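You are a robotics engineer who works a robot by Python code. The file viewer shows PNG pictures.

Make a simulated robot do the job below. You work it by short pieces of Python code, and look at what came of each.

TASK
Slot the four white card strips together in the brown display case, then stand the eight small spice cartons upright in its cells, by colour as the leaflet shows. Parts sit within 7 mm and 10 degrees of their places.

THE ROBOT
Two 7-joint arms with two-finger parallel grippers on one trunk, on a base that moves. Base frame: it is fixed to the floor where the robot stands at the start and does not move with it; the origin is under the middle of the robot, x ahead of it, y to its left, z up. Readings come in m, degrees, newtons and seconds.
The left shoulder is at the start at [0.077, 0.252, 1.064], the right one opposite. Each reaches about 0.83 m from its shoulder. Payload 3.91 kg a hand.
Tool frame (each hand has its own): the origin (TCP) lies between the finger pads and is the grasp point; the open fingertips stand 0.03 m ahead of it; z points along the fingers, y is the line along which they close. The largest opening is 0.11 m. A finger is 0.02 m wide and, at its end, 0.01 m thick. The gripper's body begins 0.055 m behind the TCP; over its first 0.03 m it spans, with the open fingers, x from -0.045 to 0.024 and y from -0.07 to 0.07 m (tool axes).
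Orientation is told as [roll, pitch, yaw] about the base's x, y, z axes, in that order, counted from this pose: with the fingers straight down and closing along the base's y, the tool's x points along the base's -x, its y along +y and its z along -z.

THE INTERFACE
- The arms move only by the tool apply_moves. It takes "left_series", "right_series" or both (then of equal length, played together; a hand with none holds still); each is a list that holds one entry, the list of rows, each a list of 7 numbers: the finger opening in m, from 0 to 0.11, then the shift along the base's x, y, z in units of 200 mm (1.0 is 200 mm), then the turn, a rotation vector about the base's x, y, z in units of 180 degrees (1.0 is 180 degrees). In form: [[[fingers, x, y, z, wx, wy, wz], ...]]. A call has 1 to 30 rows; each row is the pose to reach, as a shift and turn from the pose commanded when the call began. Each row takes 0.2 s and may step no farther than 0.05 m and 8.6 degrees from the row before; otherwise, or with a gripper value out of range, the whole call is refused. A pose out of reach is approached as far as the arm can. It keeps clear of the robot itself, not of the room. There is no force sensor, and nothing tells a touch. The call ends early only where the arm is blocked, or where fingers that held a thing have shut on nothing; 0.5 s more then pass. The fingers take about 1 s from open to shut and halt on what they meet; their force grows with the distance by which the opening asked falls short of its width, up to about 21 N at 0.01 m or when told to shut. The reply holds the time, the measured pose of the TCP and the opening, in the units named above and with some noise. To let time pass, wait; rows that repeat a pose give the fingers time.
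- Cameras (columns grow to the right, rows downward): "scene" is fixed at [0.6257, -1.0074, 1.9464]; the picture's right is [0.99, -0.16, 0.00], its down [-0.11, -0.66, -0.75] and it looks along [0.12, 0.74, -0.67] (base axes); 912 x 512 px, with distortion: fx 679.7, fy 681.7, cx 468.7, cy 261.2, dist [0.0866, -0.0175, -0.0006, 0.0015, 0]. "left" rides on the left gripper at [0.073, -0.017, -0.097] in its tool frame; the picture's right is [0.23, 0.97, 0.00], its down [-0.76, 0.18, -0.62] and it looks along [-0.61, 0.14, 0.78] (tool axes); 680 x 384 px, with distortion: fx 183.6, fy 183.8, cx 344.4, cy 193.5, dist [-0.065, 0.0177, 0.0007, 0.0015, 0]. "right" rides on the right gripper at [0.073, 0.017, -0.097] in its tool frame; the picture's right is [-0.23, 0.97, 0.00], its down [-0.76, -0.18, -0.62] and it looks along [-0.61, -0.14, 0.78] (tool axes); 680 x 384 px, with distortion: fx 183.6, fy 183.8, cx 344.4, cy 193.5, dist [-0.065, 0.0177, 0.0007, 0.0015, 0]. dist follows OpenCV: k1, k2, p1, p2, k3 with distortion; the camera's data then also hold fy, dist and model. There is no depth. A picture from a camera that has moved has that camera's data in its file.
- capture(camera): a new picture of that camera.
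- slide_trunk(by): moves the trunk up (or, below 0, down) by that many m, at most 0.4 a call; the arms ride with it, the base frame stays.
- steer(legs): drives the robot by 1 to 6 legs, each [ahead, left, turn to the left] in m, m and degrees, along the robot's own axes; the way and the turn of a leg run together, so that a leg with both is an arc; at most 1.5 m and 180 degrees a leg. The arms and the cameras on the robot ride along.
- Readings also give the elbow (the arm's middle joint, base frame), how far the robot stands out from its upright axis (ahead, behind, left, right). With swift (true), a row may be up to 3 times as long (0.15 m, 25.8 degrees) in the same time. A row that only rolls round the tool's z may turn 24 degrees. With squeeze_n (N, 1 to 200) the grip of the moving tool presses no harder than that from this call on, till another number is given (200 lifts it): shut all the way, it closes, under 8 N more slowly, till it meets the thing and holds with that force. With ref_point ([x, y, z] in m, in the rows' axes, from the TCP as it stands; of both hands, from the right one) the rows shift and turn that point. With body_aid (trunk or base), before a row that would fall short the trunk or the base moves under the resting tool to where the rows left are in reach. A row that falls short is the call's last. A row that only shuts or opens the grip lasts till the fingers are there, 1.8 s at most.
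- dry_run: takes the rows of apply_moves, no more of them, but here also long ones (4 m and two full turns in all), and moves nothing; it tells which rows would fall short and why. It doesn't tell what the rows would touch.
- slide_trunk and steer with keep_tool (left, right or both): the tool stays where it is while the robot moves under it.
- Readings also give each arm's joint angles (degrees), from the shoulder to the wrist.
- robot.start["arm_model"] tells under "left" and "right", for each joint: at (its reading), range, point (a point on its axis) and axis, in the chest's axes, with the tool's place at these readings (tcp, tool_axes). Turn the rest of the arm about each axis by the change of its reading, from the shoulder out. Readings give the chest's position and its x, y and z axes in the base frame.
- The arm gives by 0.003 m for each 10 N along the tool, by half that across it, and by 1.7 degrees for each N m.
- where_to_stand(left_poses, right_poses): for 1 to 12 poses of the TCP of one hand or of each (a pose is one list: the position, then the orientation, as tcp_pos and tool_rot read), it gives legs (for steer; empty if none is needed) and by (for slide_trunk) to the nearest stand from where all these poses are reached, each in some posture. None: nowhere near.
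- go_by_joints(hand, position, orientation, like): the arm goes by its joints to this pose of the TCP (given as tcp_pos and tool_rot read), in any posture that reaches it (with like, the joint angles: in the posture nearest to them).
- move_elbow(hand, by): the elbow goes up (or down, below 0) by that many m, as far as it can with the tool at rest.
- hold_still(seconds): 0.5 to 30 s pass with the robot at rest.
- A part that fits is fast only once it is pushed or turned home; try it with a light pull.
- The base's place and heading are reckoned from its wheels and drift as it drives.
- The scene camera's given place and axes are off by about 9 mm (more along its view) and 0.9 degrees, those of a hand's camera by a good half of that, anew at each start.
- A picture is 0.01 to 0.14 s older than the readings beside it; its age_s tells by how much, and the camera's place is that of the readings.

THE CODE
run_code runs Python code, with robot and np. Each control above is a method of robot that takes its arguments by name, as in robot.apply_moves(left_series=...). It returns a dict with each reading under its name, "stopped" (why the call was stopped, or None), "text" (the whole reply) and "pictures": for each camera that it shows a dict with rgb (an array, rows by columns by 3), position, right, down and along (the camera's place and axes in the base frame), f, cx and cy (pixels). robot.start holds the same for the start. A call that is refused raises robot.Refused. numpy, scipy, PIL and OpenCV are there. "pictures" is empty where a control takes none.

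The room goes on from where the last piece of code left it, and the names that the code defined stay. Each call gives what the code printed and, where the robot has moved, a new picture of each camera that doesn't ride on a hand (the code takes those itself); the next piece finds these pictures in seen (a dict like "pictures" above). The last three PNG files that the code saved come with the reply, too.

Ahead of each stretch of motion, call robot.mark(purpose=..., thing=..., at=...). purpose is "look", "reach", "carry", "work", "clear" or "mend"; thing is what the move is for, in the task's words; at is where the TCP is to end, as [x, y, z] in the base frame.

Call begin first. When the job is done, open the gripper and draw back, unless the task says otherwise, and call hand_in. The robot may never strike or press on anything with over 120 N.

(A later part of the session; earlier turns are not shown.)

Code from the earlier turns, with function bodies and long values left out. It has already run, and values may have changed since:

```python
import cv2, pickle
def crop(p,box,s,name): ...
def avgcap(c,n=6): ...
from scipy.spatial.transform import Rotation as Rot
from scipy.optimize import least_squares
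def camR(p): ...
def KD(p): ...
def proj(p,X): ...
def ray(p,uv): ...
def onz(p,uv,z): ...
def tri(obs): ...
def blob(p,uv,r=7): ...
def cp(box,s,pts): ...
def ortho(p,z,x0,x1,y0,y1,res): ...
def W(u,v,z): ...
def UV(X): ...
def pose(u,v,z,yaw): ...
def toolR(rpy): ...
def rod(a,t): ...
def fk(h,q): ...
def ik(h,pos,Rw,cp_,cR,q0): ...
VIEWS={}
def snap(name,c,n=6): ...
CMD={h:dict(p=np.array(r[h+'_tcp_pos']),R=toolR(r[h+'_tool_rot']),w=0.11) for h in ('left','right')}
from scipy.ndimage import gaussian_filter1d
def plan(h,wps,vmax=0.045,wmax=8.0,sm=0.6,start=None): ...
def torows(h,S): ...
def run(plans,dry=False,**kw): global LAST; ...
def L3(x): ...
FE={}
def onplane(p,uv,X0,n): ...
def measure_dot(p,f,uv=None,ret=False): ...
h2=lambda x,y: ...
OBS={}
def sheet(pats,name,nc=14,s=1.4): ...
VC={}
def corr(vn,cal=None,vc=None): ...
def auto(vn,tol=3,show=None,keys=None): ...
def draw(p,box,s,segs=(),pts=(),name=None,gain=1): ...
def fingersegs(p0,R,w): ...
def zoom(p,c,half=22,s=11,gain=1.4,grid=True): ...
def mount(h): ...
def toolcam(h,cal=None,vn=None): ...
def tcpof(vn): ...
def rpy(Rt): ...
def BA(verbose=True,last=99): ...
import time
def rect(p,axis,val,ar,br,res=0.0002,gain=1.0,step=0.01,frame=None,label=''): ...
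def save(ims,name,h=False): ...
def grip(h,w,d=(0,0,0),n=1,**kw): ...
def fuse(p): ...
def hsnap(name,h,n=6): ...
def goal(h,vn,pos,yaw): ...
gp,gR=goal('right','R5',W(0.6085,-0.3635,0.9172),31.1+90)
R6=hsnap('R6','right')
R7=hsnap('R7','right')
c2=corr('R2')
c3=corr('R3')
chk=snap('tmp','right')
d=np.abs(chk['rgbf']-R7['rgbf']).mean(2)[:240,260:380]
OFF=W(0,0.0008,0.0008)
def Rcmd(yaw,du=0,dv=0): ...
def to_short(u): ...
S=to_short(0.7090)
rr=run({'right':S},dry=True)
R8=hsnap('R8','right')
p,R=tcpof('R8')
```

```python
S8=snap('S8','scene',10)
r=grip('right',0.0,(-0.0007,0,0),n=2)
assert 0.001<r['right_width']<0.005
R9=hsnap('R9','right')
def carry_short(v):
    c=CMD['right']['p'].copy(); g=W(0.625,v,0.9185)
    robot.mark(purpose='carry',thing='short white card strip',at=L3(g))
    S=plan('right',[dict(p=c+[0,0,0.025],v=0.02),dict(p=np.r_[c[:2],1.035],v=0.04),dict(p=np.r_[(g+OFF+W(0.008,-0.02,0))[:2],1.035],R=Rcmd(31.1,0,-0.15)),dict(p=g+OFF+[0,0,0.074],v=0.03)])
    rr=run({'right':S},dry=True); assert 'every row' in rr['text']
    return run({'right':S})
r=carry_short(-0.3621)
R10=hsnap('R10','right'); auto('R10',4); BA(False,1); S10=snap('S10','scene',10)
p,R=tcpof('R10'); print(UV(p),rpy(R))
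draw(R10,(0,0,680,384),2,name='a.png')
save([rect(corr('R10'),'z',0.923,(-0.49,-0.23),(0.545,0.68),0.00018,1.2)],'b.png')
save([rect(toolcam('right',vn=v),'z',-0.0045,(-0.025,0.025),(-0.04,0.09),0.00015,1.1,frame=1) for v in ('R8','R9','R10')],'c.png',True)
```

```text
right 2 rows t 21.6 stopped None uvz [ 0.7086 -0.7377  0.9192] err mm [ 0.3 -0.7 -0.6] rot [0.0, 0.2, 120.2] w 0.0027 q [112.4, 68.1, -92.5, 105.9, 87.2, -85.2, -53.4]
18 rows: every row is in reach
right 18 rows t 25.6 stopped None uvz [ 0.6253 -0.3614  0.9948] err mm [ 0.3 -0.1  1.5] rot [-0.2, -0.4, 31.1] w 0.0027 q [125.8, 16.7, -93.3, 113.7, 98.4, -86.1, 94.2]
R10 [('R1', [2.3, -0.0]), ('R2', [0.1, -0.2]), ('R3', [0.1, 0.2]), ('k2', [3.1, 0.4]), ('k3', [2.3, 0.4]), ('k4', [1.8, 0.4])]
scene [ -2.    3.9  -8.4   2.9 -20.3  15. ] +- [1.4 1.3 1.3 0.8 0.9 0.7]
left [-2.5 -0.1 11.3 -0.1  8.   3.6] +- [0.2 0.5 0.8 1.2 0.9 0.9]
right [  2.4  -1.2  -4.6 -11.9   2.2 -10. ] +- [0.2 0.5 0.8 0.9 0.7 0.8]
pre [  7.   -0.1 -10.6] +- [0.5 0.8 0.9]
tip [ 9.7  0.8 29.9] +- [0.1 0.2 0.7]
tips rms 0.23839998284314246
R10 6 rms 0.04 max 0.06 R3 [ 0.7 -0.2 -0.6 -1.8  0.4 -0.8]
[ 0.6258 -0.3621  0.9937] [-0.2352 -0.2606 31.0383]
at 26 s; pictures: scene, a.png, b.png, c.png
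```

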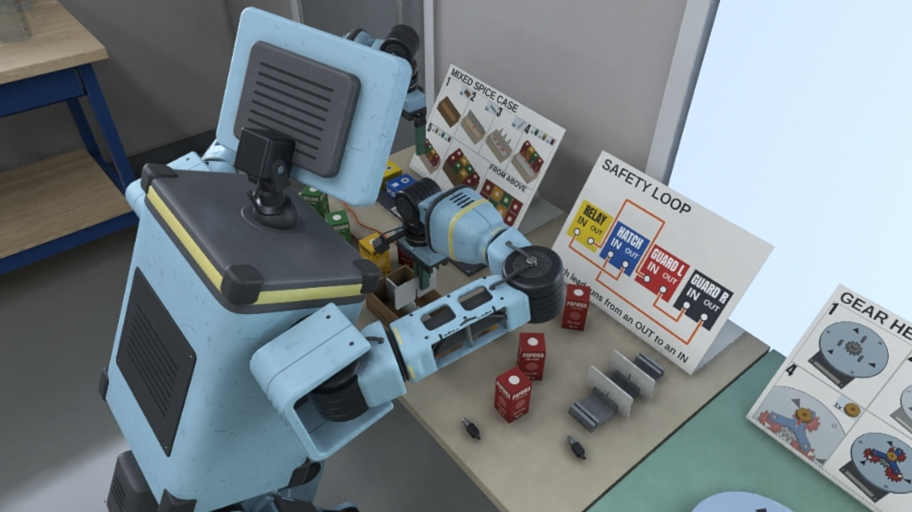

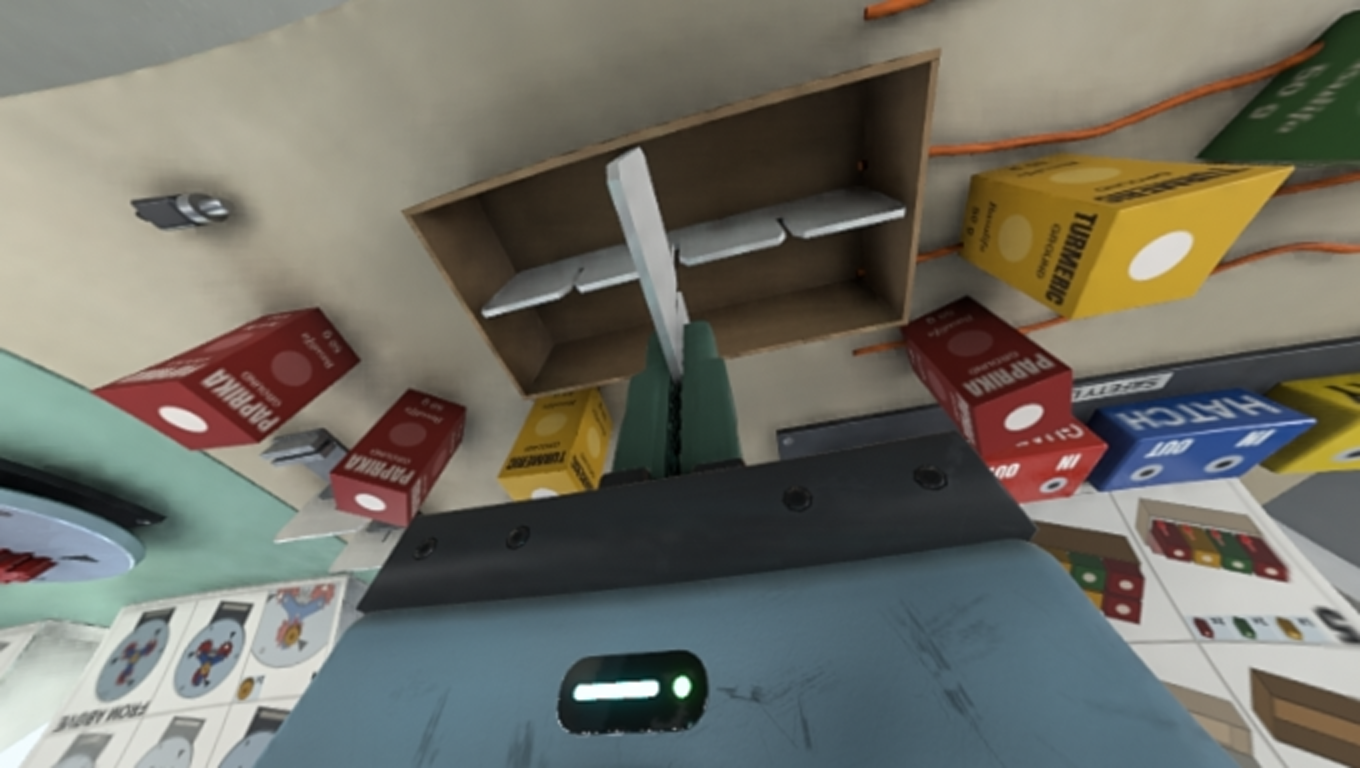

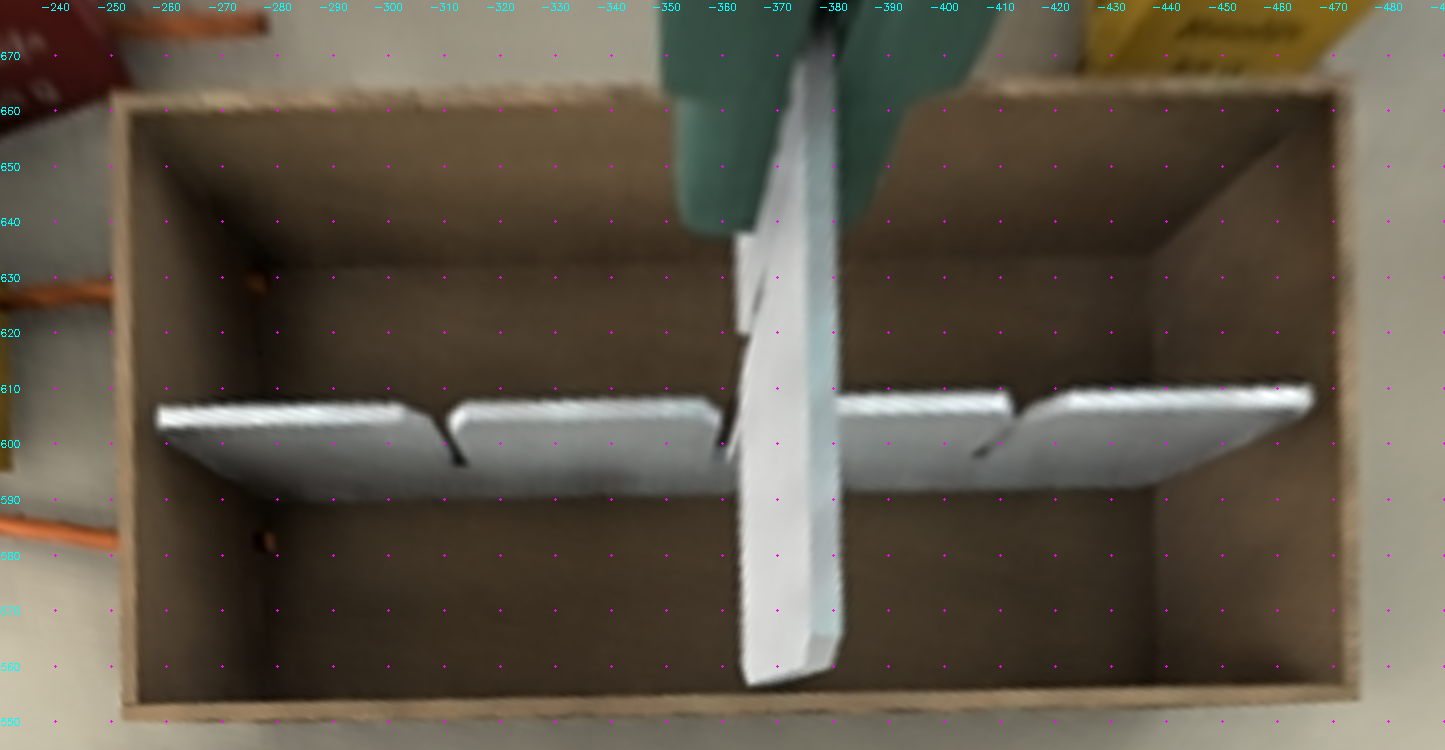

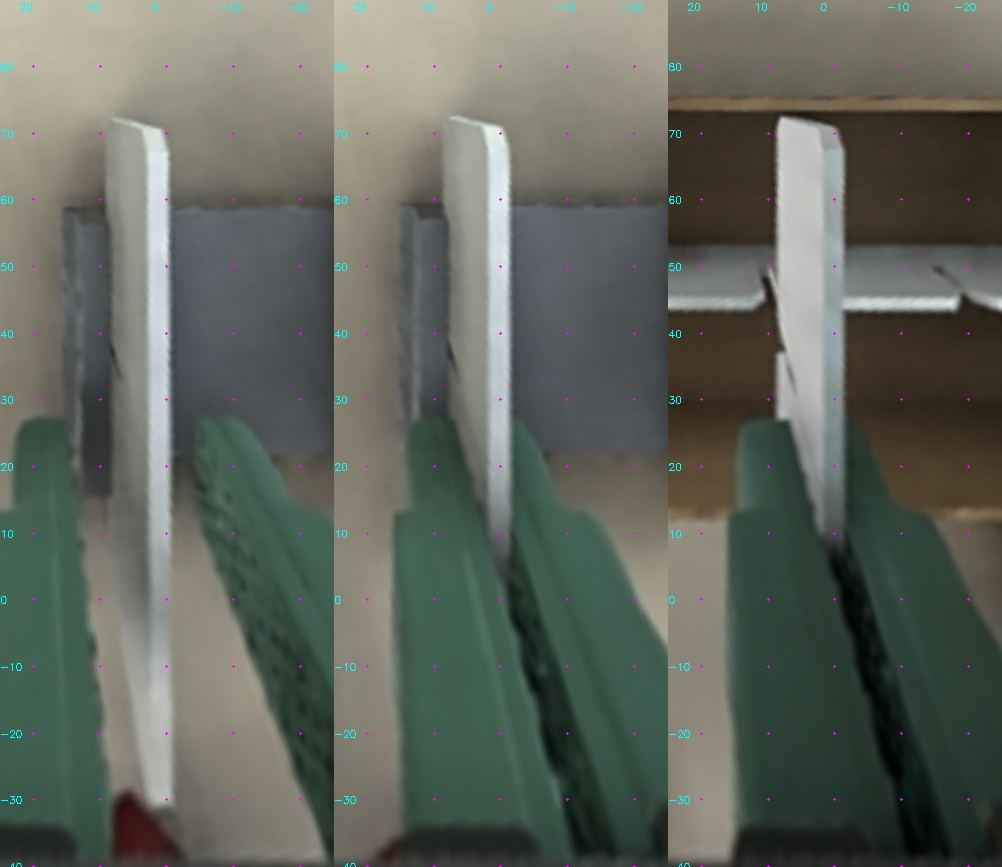

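```python
gp,gR=goal('right','R10',W(0.6265,-0.3621,0.958),31.1)
S=plan('right',[dict(p=gp+[0,0,0.027],R=gR,v=0.01),dict(p=gp,v=0.008)])
r=run({'right':S})
def look(name,h='right',tol=5):
    hsnap(name,h); auto(name,tol); BA1(name); p,R=tcpof(name); e=Rot.from_matrix(R@toolR([0,0,rpy(R)[2]]).T).as_rotvec(degrees=True)
    print(name,'true',UV(p),'yaw %.2f tilt uv'%rpy(R)[2],UV(e)[:2].round(2),'true-cmd',(UV(p-CMD[h]['p'])*1000).round(1)); return p,R
def BA1(vn):
    ks=[k for v,k in OBS if v==vn]
    if not ks: return
    f=lambda x:np.r_[((proj(corr(vn,vc={vn:x}),[FE[k]['X'] for k in ks])-[OBS[vn,k] for k in ks])/0.15).ravel(),x/([.0005]*3+[.0012]*3)]
    s=least_squares(f,np.zeros(6),x_scale=.001,loss='soft_l1',f_scale=2); VC[vn]=s.x; print('  fit rms px',0.15*np.sqrt((s.fun[:-6]**2).mean()),(s.x*1000).round(1))
p,R=look('R11')
save([rect(corr('R11'),'z',0.923,(-0.49,-0.23),(0.545,0.68),0.00018,1.2)],'b.png')
save([rect(toolcam('right',vn=v),'z',-0.0045,(-0.025,0.025),(-0.0,0.09),0.00012,1.1,frame=1) for v in ('R10','R11')],'c.png',True)
```

```text
right 6 rows t 27.1 stopped None uvz [ 0.6252 -0.362   0.9588] err mm [-0.5 -0.7  1.2] rot [0.2, 0.1, 31.1] w 0.0027 q [123.4, 16.8, -96.8, 114.2, 94.8, -82.7, 94.5]
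R11 [('Y1', [-1.4, -0.3]), ('R1', [-0.9, -0.3]), ('R2', [-1.2, -0.7]), ('R3', [-0.7, -0.5]), ('k2', [-1.3, -0.3]), ('k3', [-0.8, -0.4]), ('k4', [-0.7, -0.3])]
  fit rms px 0.06409031831037326 [ 0.1  0.5  0.2  0.4 -0.8  1.1]
R11 true [ 0.6251 -0.3625  0.9588] yaw 31.11 tilt uv [0.2  0.13] true-cmd [-0.7 -1.2  1.3]
at 27 s; pictures: scene, b.png, c.png
```

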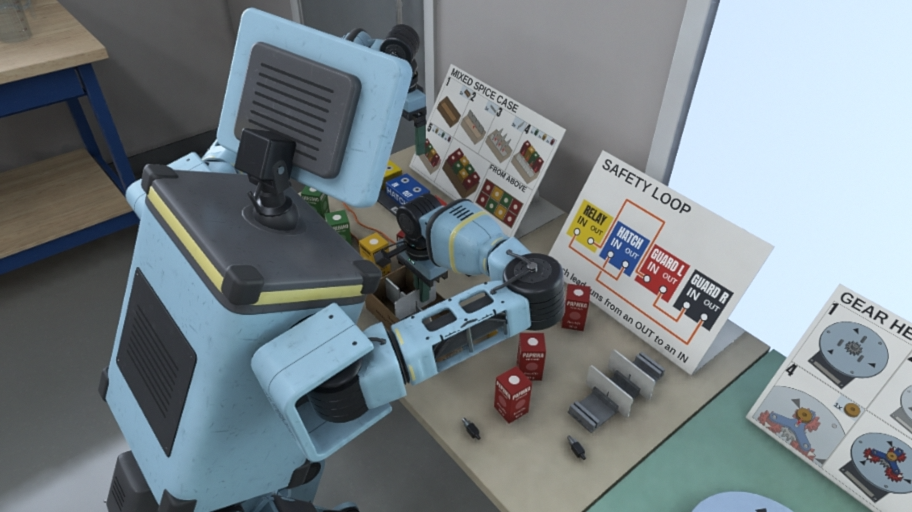

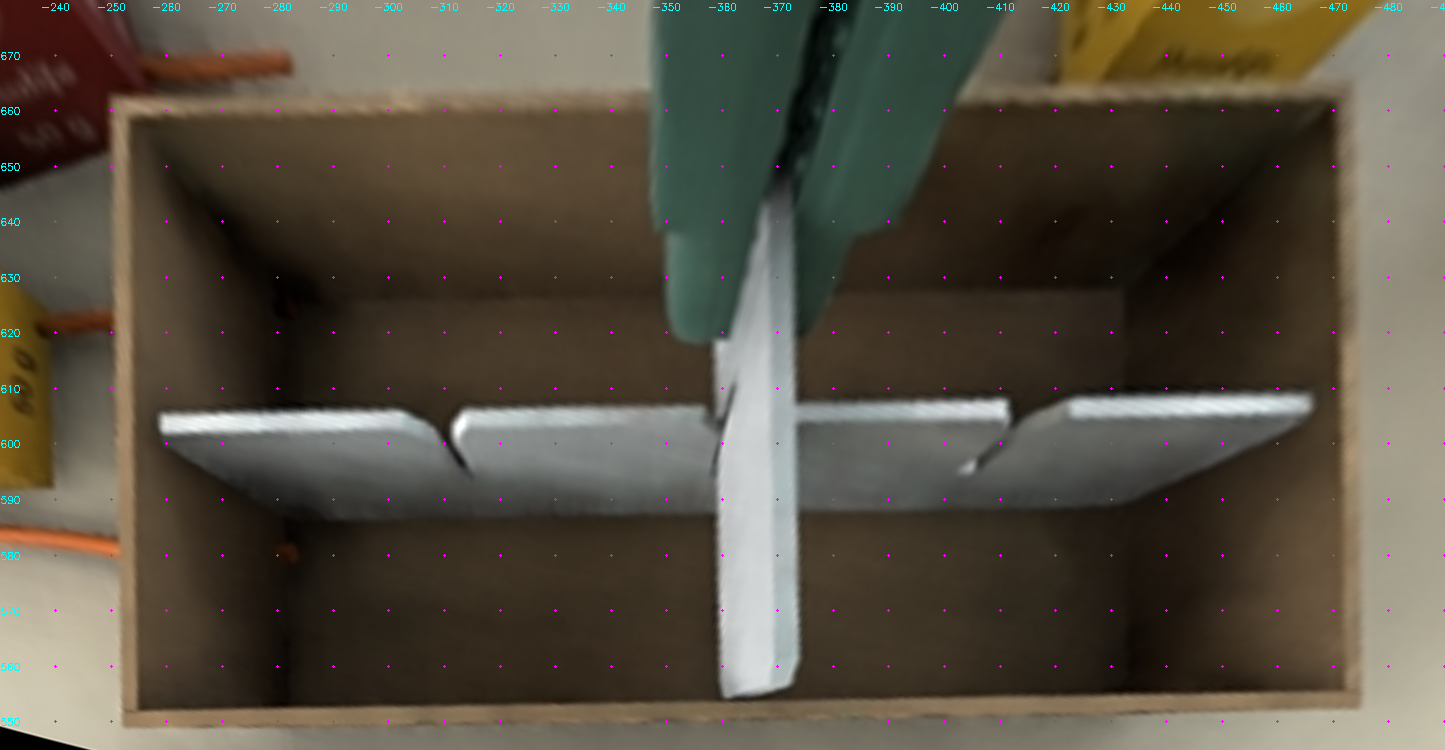

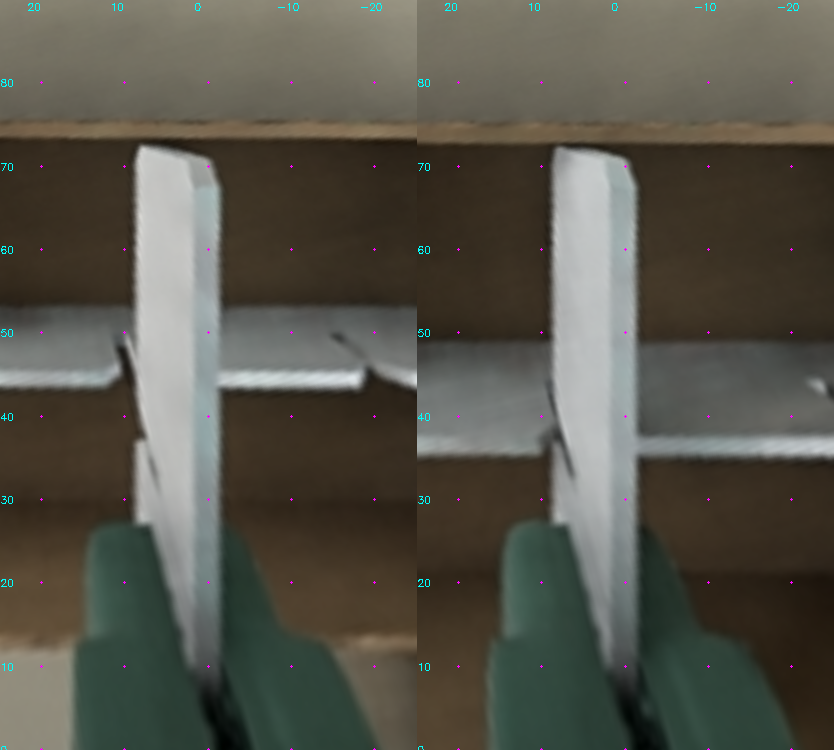

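```python
c=CMD['right']['p'].copy(); g=np.r_[(c+W(-0.0004,0,0))[:2],0.918]
robot.mark(purpose='work',thing='short white card strip (press home in the middle slot)',at=L3(g))
S=plan('right',[dict(p=np.r_[g[:2],0.952],v=0.006),dict(p=np.r_[g[:2],0.938],v=0.005),dict(p=np.r_[g[:2],0.922],v=0.008),dict(p=g,v=0.004)])
r=run({'right':S})
p,R=look('R12')
save([rect(corr('R12'),'z',0.923,(-0.49,-0.23),(0.545,0.68),0.00018,1.2)],'b.png')
save([rect(toolcam('right',vn=v),'z',-0.0045,(-0.025,0.025),(-0.0,0.09),0.00012,1.1,frame=1) for v in ('R11','R12')],'c.png',True)
```

```text
right 9 rows t 29.4 stopped None uvz [ 0.6248 -0.3609  0.9188] err mm [-0.6  0.5  0.8] rot [0.2, 0.1, 31.1] w 0.0027 q [119.4, 16.1, -99.9, 113.7, 89.5, -80.3, 95.2]
R12 [('R1', [1.7, -0.2])]
  fit rms px 0.0228613349404822 [ 0.6 -0.2 -0.1 -0.3 -0.2 -0.8]
R12 true [ 0.6247 -0.362   0.9184] yaw 31.00 tilt uv [0.14 0.12] true-cmd [-0.7 -0.6  0.4]
at 29 s; pictures: scene, b.png, c.png
```

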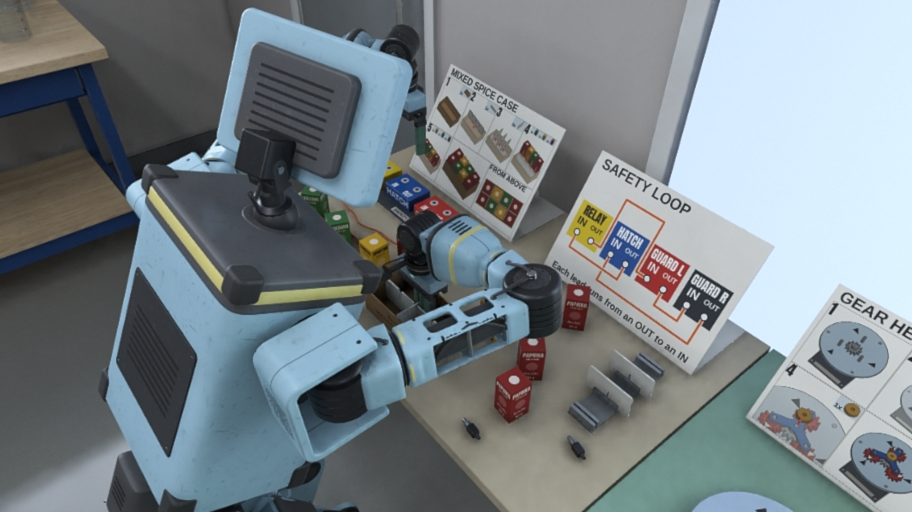

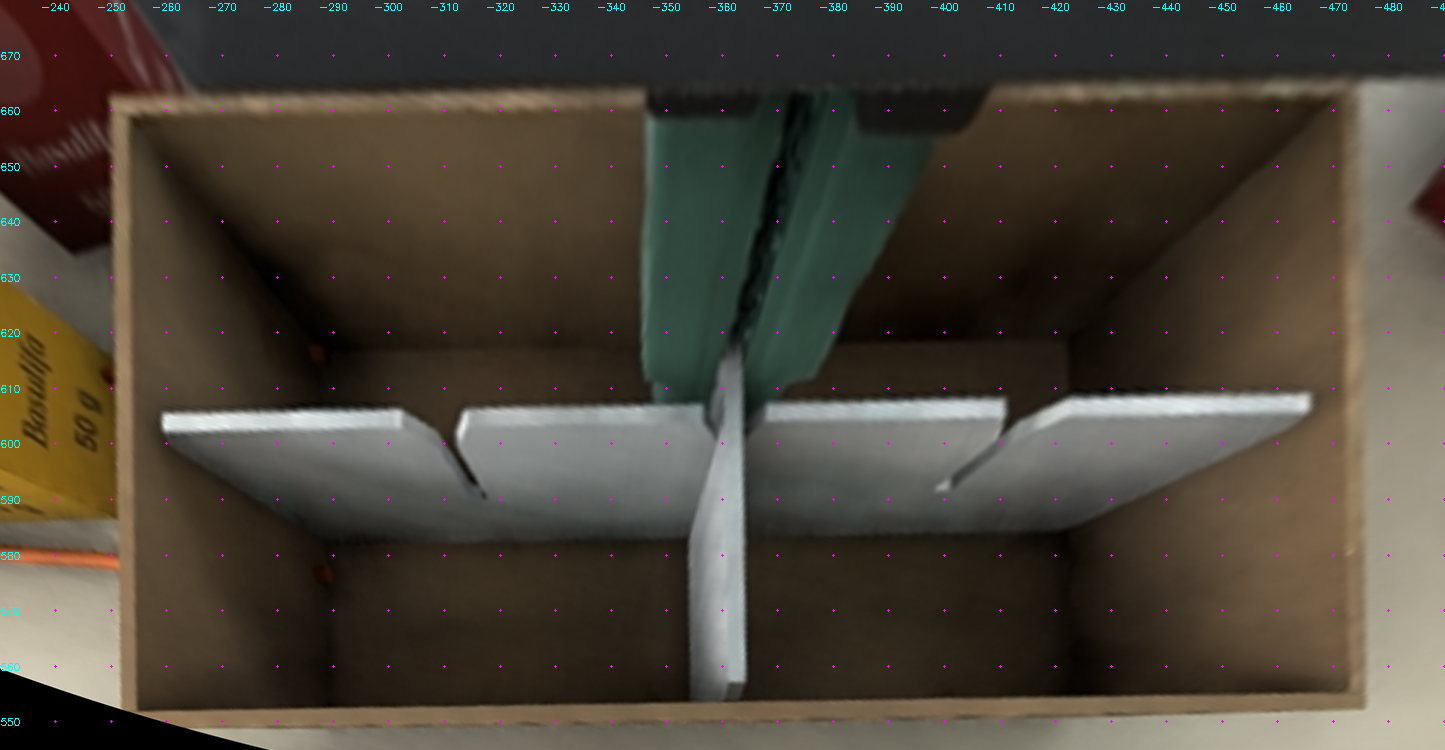

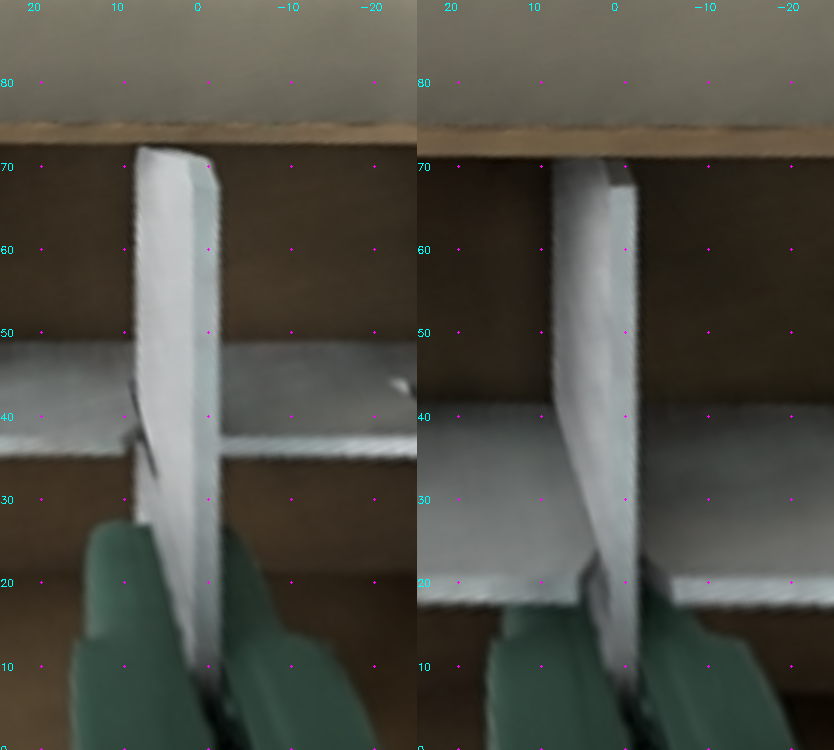

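```python
def release_to_short(u):
    robot.mark(purpose='clear',thing='short white card strip',at=L3(CMD['right']['p']+[0,0,0.06]))
    grip('right',0.018,n=1)
    c=CMD['right']['p'].copy(); g=W(u,-0.7378,0.919)
    robot.mark(purpose='reach',thing='short white card strip',at=L3(g))
    S=plan('right',[dict(p=c+[0,0,0.035],w=0.026,v=0.025),dict(p=np.r_[c[:2],1.02],v=0.04),dict(p=np.r_[(g+OFF)[:2],1.02],R=Rcmd(120.5,-0.2)),dict(p=g+OFF+[0,0,0.04],v=0.035),dict(p=g+OFF,v=0.022)])
    rr=run({'right':S},dry=True); assert 'every row' in rr['text']
    return run({'right':S})
r=release_to_short(0.7735)
p,R=look('R13')
save([rect(toolcam('right',vn=v),'z',p[2]-0.923,(-0.025,0.025),(-0.04,0.09),0.00015,1.1,frame=1) for v in ('R13',)],'c.png',True)
```

```text
right 1 rows t 29.9 stopped None uvz [ 0.6247 -0.3609  0.9188] err mm [-0.6  0.4  0.8] rot [0.2, 0.1, 31.1] w 0.0183 q [119.4, 16.1, -99.9, 113.7, 89.5, -80.3, 95.2]
20 rows: every row is in reach
right 20 rows t 34.2 stopped None uvz [ 0.7736 -0.7383  0.9211] err mm [ 0.1 -1.3  1.3] rot [0.0, 0.1, 120.3] w 0.0244 q [114.7, 58.4, -94.0, 90.1, 89.3, -85.0, -59.7]
R13 [('R2', [-0.4, -3.7]), ('s4', [1.9, -3.2]), ('s5', [2.9, -3.9])]
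  fit rms px 0.08493806716512335 [ 0.1  1.4  2.2  1.  -0.5 -0.7]
R13 true [ 0.7743 -0.7373  0.9236] yaw 120.21 tilt uv [-0.12 -0.04] true-cmd [ 0.8 -0.3  3.8]
at 34 s; pictures: scene, c.png
```

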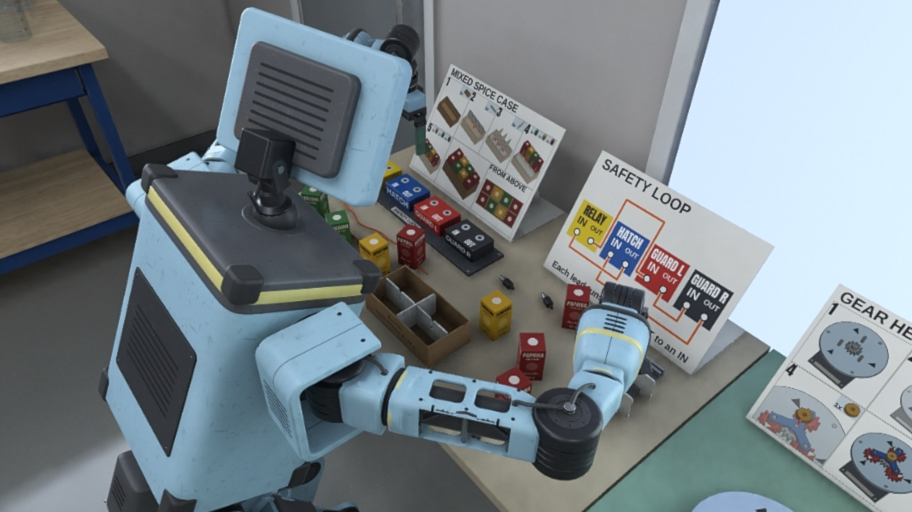

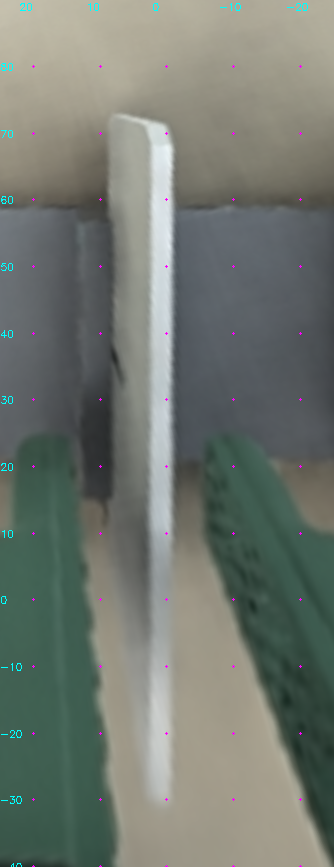

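```python
for k in [k for k in OBS if k[0]=='R13']: OBS.pop(k)
VC.pop('R13',None)
p,R=look('R13')
def strip_y(vn,zt):
    tc=toolcam('right',vn=vn); ys=np.arange(-0.006,0.006,0.0001); xs=np.arange(0.025,0.055,0.001); Y,X=np.meshgrid(ys,xs)
    q=proj(tc,np.c_[X.ravel(),Y.ravel(),np.full(X.size,zt)]).astype(np.float32)
    pr=cv2.remap(tc['rgbf'],q[:,0].reshape(X.shape),q[:,1].reshape(X.shape),cv2.INTER_CUBIC).mean((0,2))
    return ys[np.argmax(np.gradient(gaussian_filter1d(pr,2)))]+0.0016
y=strip_y('R13',p[2]-0.923); print('strip y',y, strip_y('R8',-0.0045)); assert abs(y)<0.002
r=grip('right',0.0,(-y,0,0),n=2)
assert 0.001<r['right_width']<0.005
pg,Rg=look('R14')
r=carry_short(-0.3075)
time.sleep(0.3)
p,R=look('R15')
save([rect(corr('R15'),'z',0.923,(-0.49,-0.23),(0.545,0.68),0.00018,1.2)],'b.png')
save([rect(toolcam('right',vn=v),'z',pg[2]-0.923,(-0.025,0.025),(-0.04,0.09),0.00015,1.1,frame=1) for v in ('R13','R14','R15')],'c.png',True)
```

```text
R13 [('R2', [-0.4, -3.7]), ('s4', [1.8, -3.2]), ('s5', [3.0, -3.9])]
  fit rms px 0.08965702021703549 [ 0.1  1.4  2.2  1.  -0.5 -0.7]
R13 true [ 0.7743 -0.7373  0.9236] yaw 120.21 tilt uv [-0.12 -0.04] true-cmd [ 0.8 -0.3  3.8]
strip y 0.0008000000000000136 0.0012000000000000146
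right 2 rows t 35.2 stopped None uvz [ 0.7724 -0.7367  0.921 ] err mm [-0.3  0.3  1.2] rot [0.0, 0.1, 120.3] w 0.0027 q [114.6, 58.5, -94.0, 90.3, 89.2, -84.9, -59.5]
R14 [('R2', [1.3, -0.1]), ('s4', [0.7, 0.2]), ('s5', [1.0, 0.1])]
  fit rms px 0.05575437144337122 [ 0.4  0.2 -0.  -0.3 -0.2 -1.2]
R14 true [ 0.7731 -0.737   0.9208] yaw 120.18 tilt uv [-0.12 -0.06] true-cmd [ 0.4 -0.   1. ]
18 rows: every row is in reach
right 18 rows t 39.2 stopped None uvz [ 0.6239 -0.3061  0.9947] err mm [-1.1  0.6  1.4] rot [-0.2, 0.0, 30.9] w 0.0027 q [127.3, 6.9, -94.4, 105.6, 100.1, -84.5, 95.6]
R15 [('Y1', [0.3, -0.4]), ('R2', [-1.6, -0.7]), ('R3', [-0.9, -0.3]), ('k2', [0.0, 0.2]), ('k3', [-0.1, 0.2])]
  fit rms px 0.04241098465137754 [ 0.6  0.3 -0.2 -0.4 -0.   1.5]
R15 true [ 0.6243 -0.3069  0.9939] yaw 31.04 tilt uv [-0.32 -0.1 ] true-cmd [-0.7 -0.2  0.6]
at 39 s; pictures: scene, b.png, c.png
```

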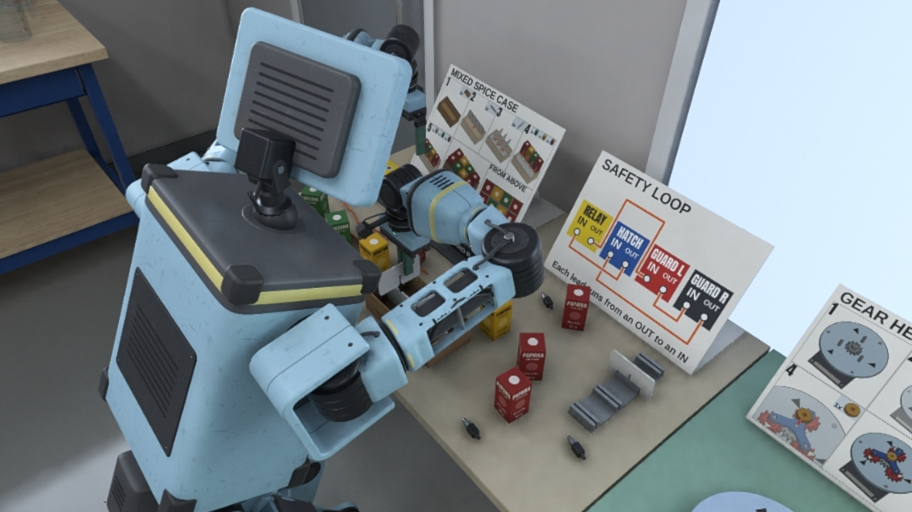

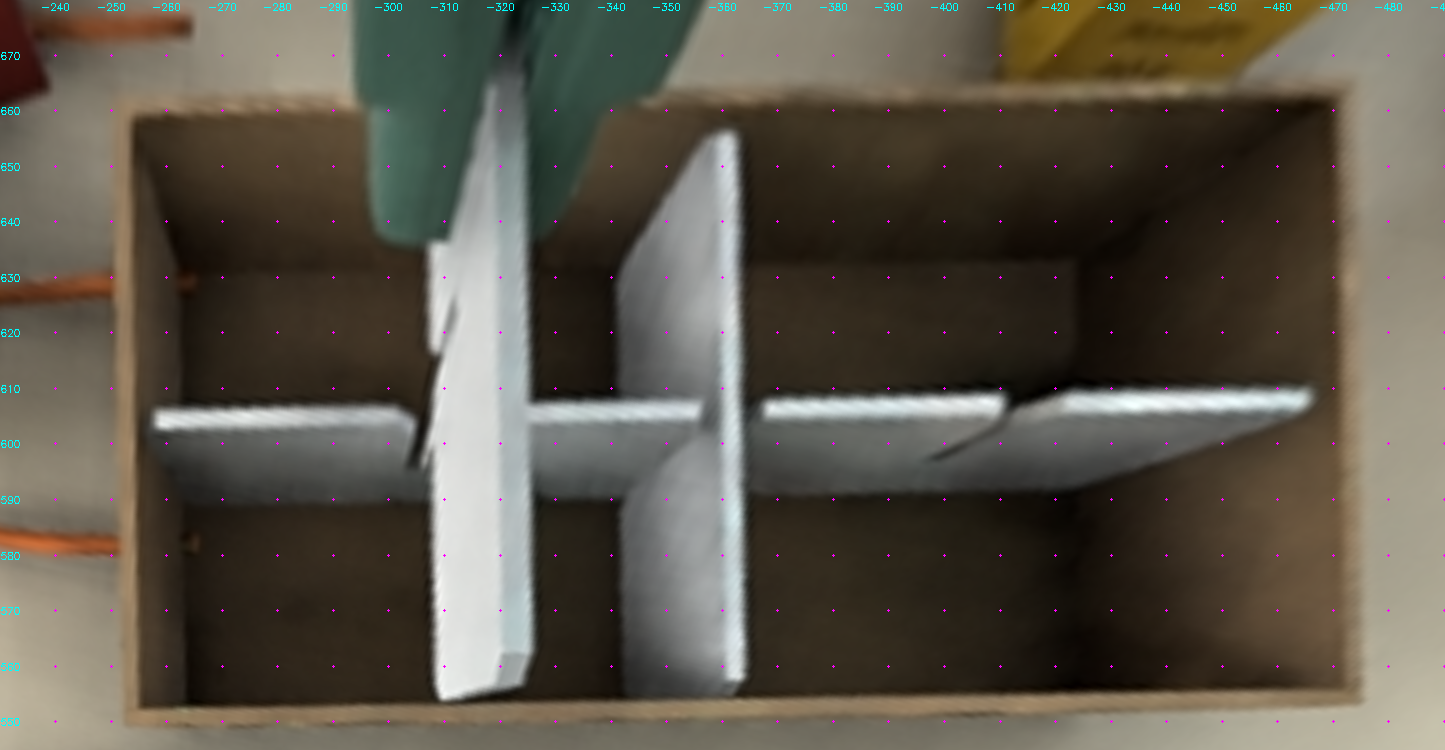

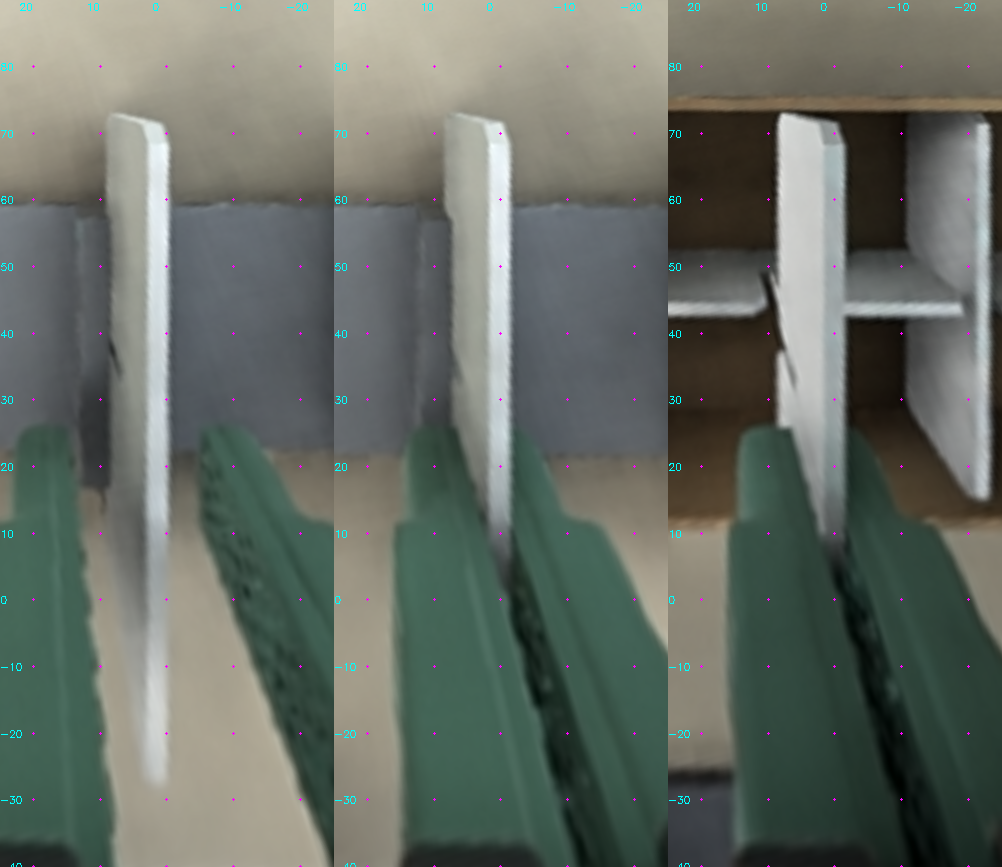

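```python
def insert_short(vn,u,v,z,tv=0.0):
    gp,gR=goal('right',vn,W(u,v,z),31.1); gR=Rot.from_rotvec(W(-0.1,tv,0),degrees=True).as_matrix()@gR
    robot.mark(purpose='work',thing='short white card strip (slot onto the long strip and press home)',at=L3(gp))
    S=plan('right',[dict(p=gp+[0,0,0.066],R=gR,v=0.008),dict(p=gp+[0,0,0.048],v=0.007),dict(p=gp+[0,0,0.034],v=0.009),dict(p=gp+[0,0,0.02],v=0.006),dict(p=gp+[0,0,0.004],v=0.009),dict(p=gp,v=0.004)])
    return run({'right':S})
r=insert_short('R15',0.6253,-0.3069,0.9203,0.0)
p,R=look('R16')
save([rect(corr('R16'),'z',0.923,(-0.49,-0.23),(0.545,0.68),0.00018,1.2)],'b.png')
save([rect(toolcam('right',vn=v),'z',pg[2]-0.923,(-0.025,0.025),(-0.0,0.09),0.00012,1.1,frame=1) for v in ('R15','R16')],'c.png',True)
```

```text
right 12 rows t 41.8 stopped None uvz [ 0.6251 -0.3068  0.9207] err mm [-0.9 -0.1  1. ] rot [0.4, 0.0, 31.1] w 0.0027 q [120.7, 6.4, -101.0, 105.5, 91.9, -78.2, 96.2]
R16 [('Y1', [0.7, -1.9]), ('k3', [-0.6, -0.9])]
  fit rms px 0.0593789263863308 [ 1.   0.1  0.2  1.7 -0.6  1.2]
R16 true [ 0.6264 -0.3072  0.9206] yaw 31.18 tilt uv [ 0.49 -0.08] true-cmd [ 0.5 -0.5  0.9]
at 42 s; pictures: scene, b.png, c.png
```

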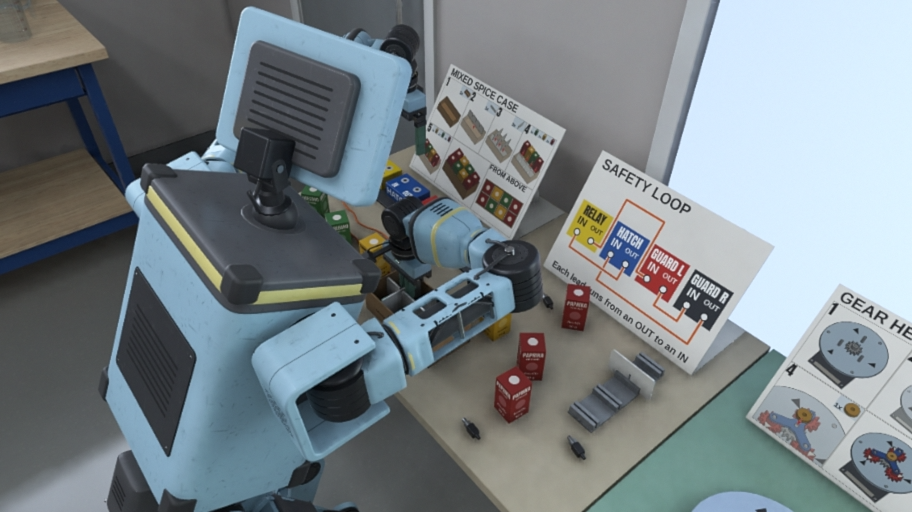

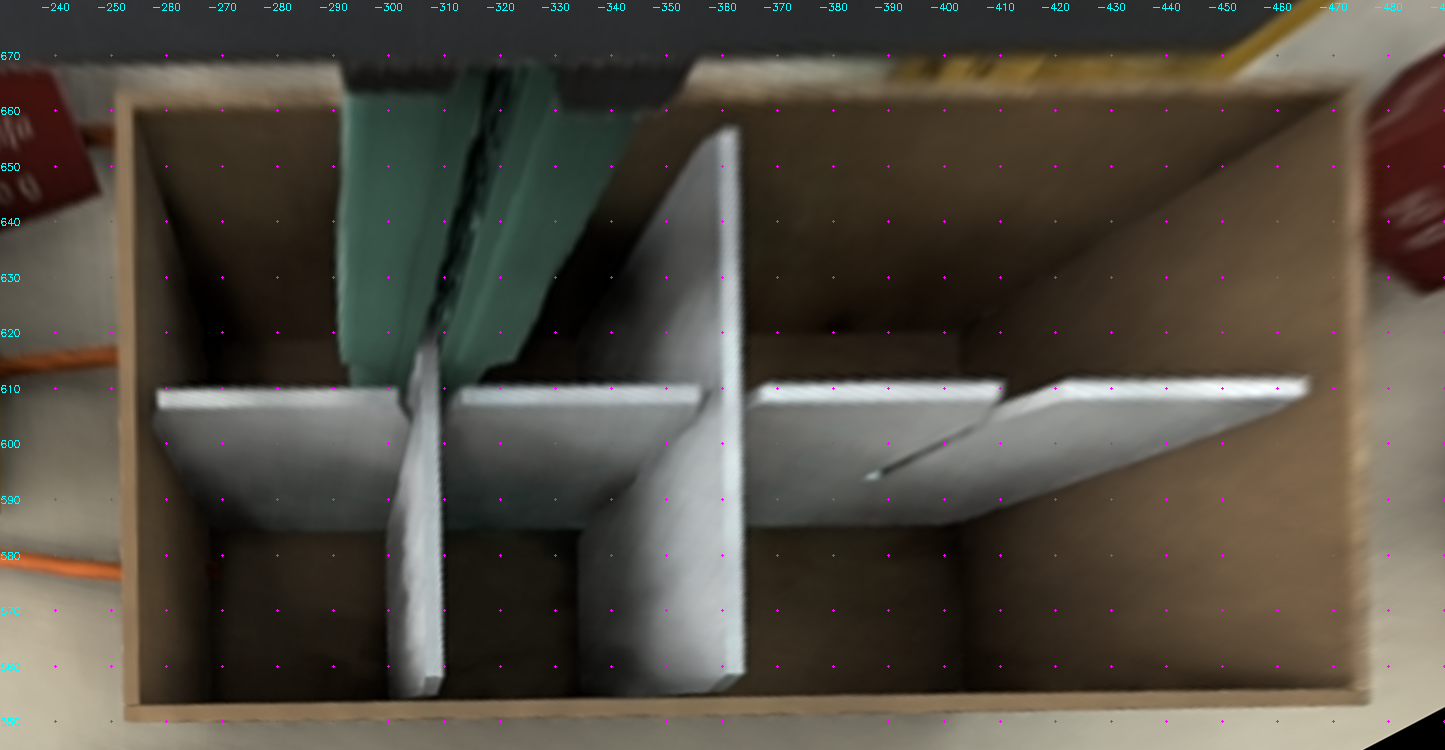

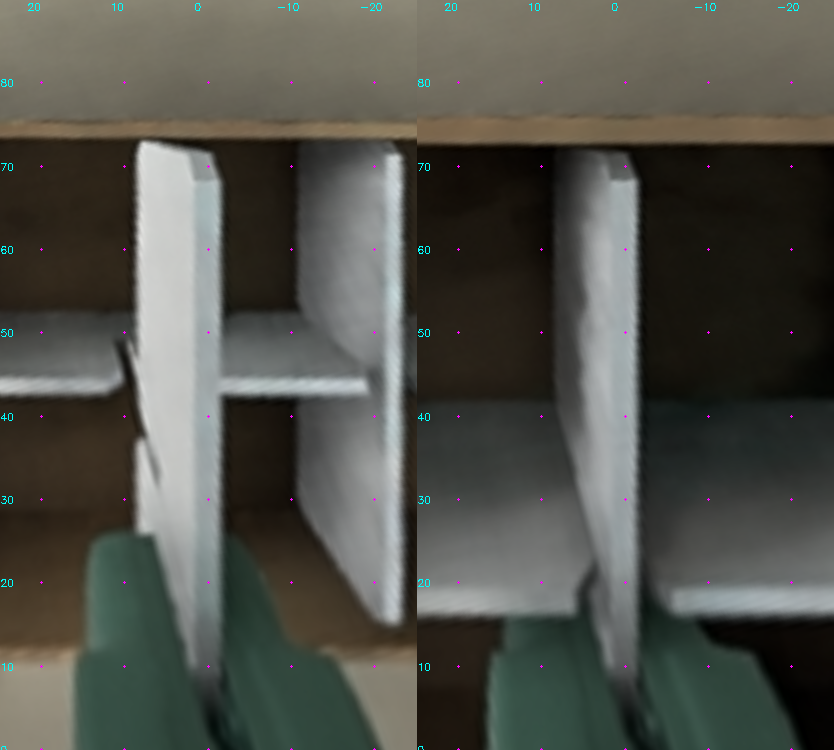

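```python
r=release_to_short(0.8380)
p,R=look('R17')
y=strip_y('R17',p[2]-0.923); print('strip y',y); assert abs(y)<0.0025
r=grip('right',0.0,(-y,0,0),n=2)
assert 0.001<r['right_width']<0.005
pg,Rg=look('R18')
r=carry_short(-0.4168)
p,R=look('R19')
save([rect(corr('R19'),'z',0.923,(-0.49,-0.23),(0.545,0.68),0.00018,1.2)],'b.png')
save([rect(toolcam('right',vn=v),'z',pg[2]-0.923,(-0.025,0.025),(-0.04,0.09),0.00015,1.1,frame=1) for v in ('R17','R18','R19')],'c.png',True)
```

```text
right 1 rows t 42.4 stopped None uvz [ 0.6251 -0.3068  0.9205] err mm [-0.9 -0.1  0.8] rot [0.4, 0.0, 31.1] w 0.0185 q [120.6, 6.4, -101.0, 105.5, 91.9, -78.2, 96.2]
20 rows: every row is in reach
right 20 rows t 46.9 stopped None uvz [ 0.8383 -0.7371  0.9199] err mm [ 0.3 -0.1  0.1] rot [0.1, 0.2, 120.6] w 0.026 q [115.0, 47.2, -94.8, 70.5, 91.0, -84.6, -68.4]
R17 [('s5', [0.5, -0.6]), ('s6', [2.1, -1.4])]
  fit rms px 0.23954912920455812 [ 0.  -0.2  0.8 -1.1 -1.6  0.6]
R17 true [ 0.8384 -0.7386  0.9202] yaw 120.59 tilt uv [-0.35 -0.02] true-cmd [ 0.4 -1.6  0.4]
strip y 1.1492543028346347e-17
right 2 rows t 47.6 stopped None uvz [ 0.8383 -0.7371  0.9198] err mm [ 0.3 -0.1 -0. ] rot [0.1, 0.2, 120.6] w 0.0026 q [115.0, 47.2, -94.8, 70.5, 91.0, -84.6, -68.4]
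R18 [('s5', [0.6, -0.4]), ('s6', [1.9, -1.3])]
  fit rms px 0.2360549814142954 [ 0.1 -0.1  0.7 -1.  -1.5  0.4]
R18 true [ 0.8385 -0.7385  0.9199] yaw 120.58 tilt uv [-0.34 -0.01] true-cmd [ 0.5 -1.5  0.1]
18 rows: every row is in reach
right 18 rows t 51.8 stopped None uvz [ 0.626  -0.4166  0.9935] err mm [ 1.  -0.6  0.2] rot [0.2, -0.2, 31.2] w 0.0026 q [128.0, 26.5, -95.6, 120.1, 99.1, -84.3, 90.4]
R19 [('R1', [0.7, 0.1]), ('R2', [-0.5, -0.1]), ('R3', [-0.5, 0.0]), ('k2', [1.4, 0.3]), ('k3', [0.6, 0.4]), ('k4', [0.7, 0.3]), ('k5', [0.4, 0.2])]
  fit rms px 0.09724121288444344 [ 0.3  0.5 -0.4 -1.1  0.2 -0.2]
R19 true [ 0.6263 -0.4161  0.9931] yaw 31.17 tilt uv [ 0.15 -0.18] true-cmd [ 1.3 -0.1 -0.2]
at 52 s; pictures: scene, b.png, c.png
```

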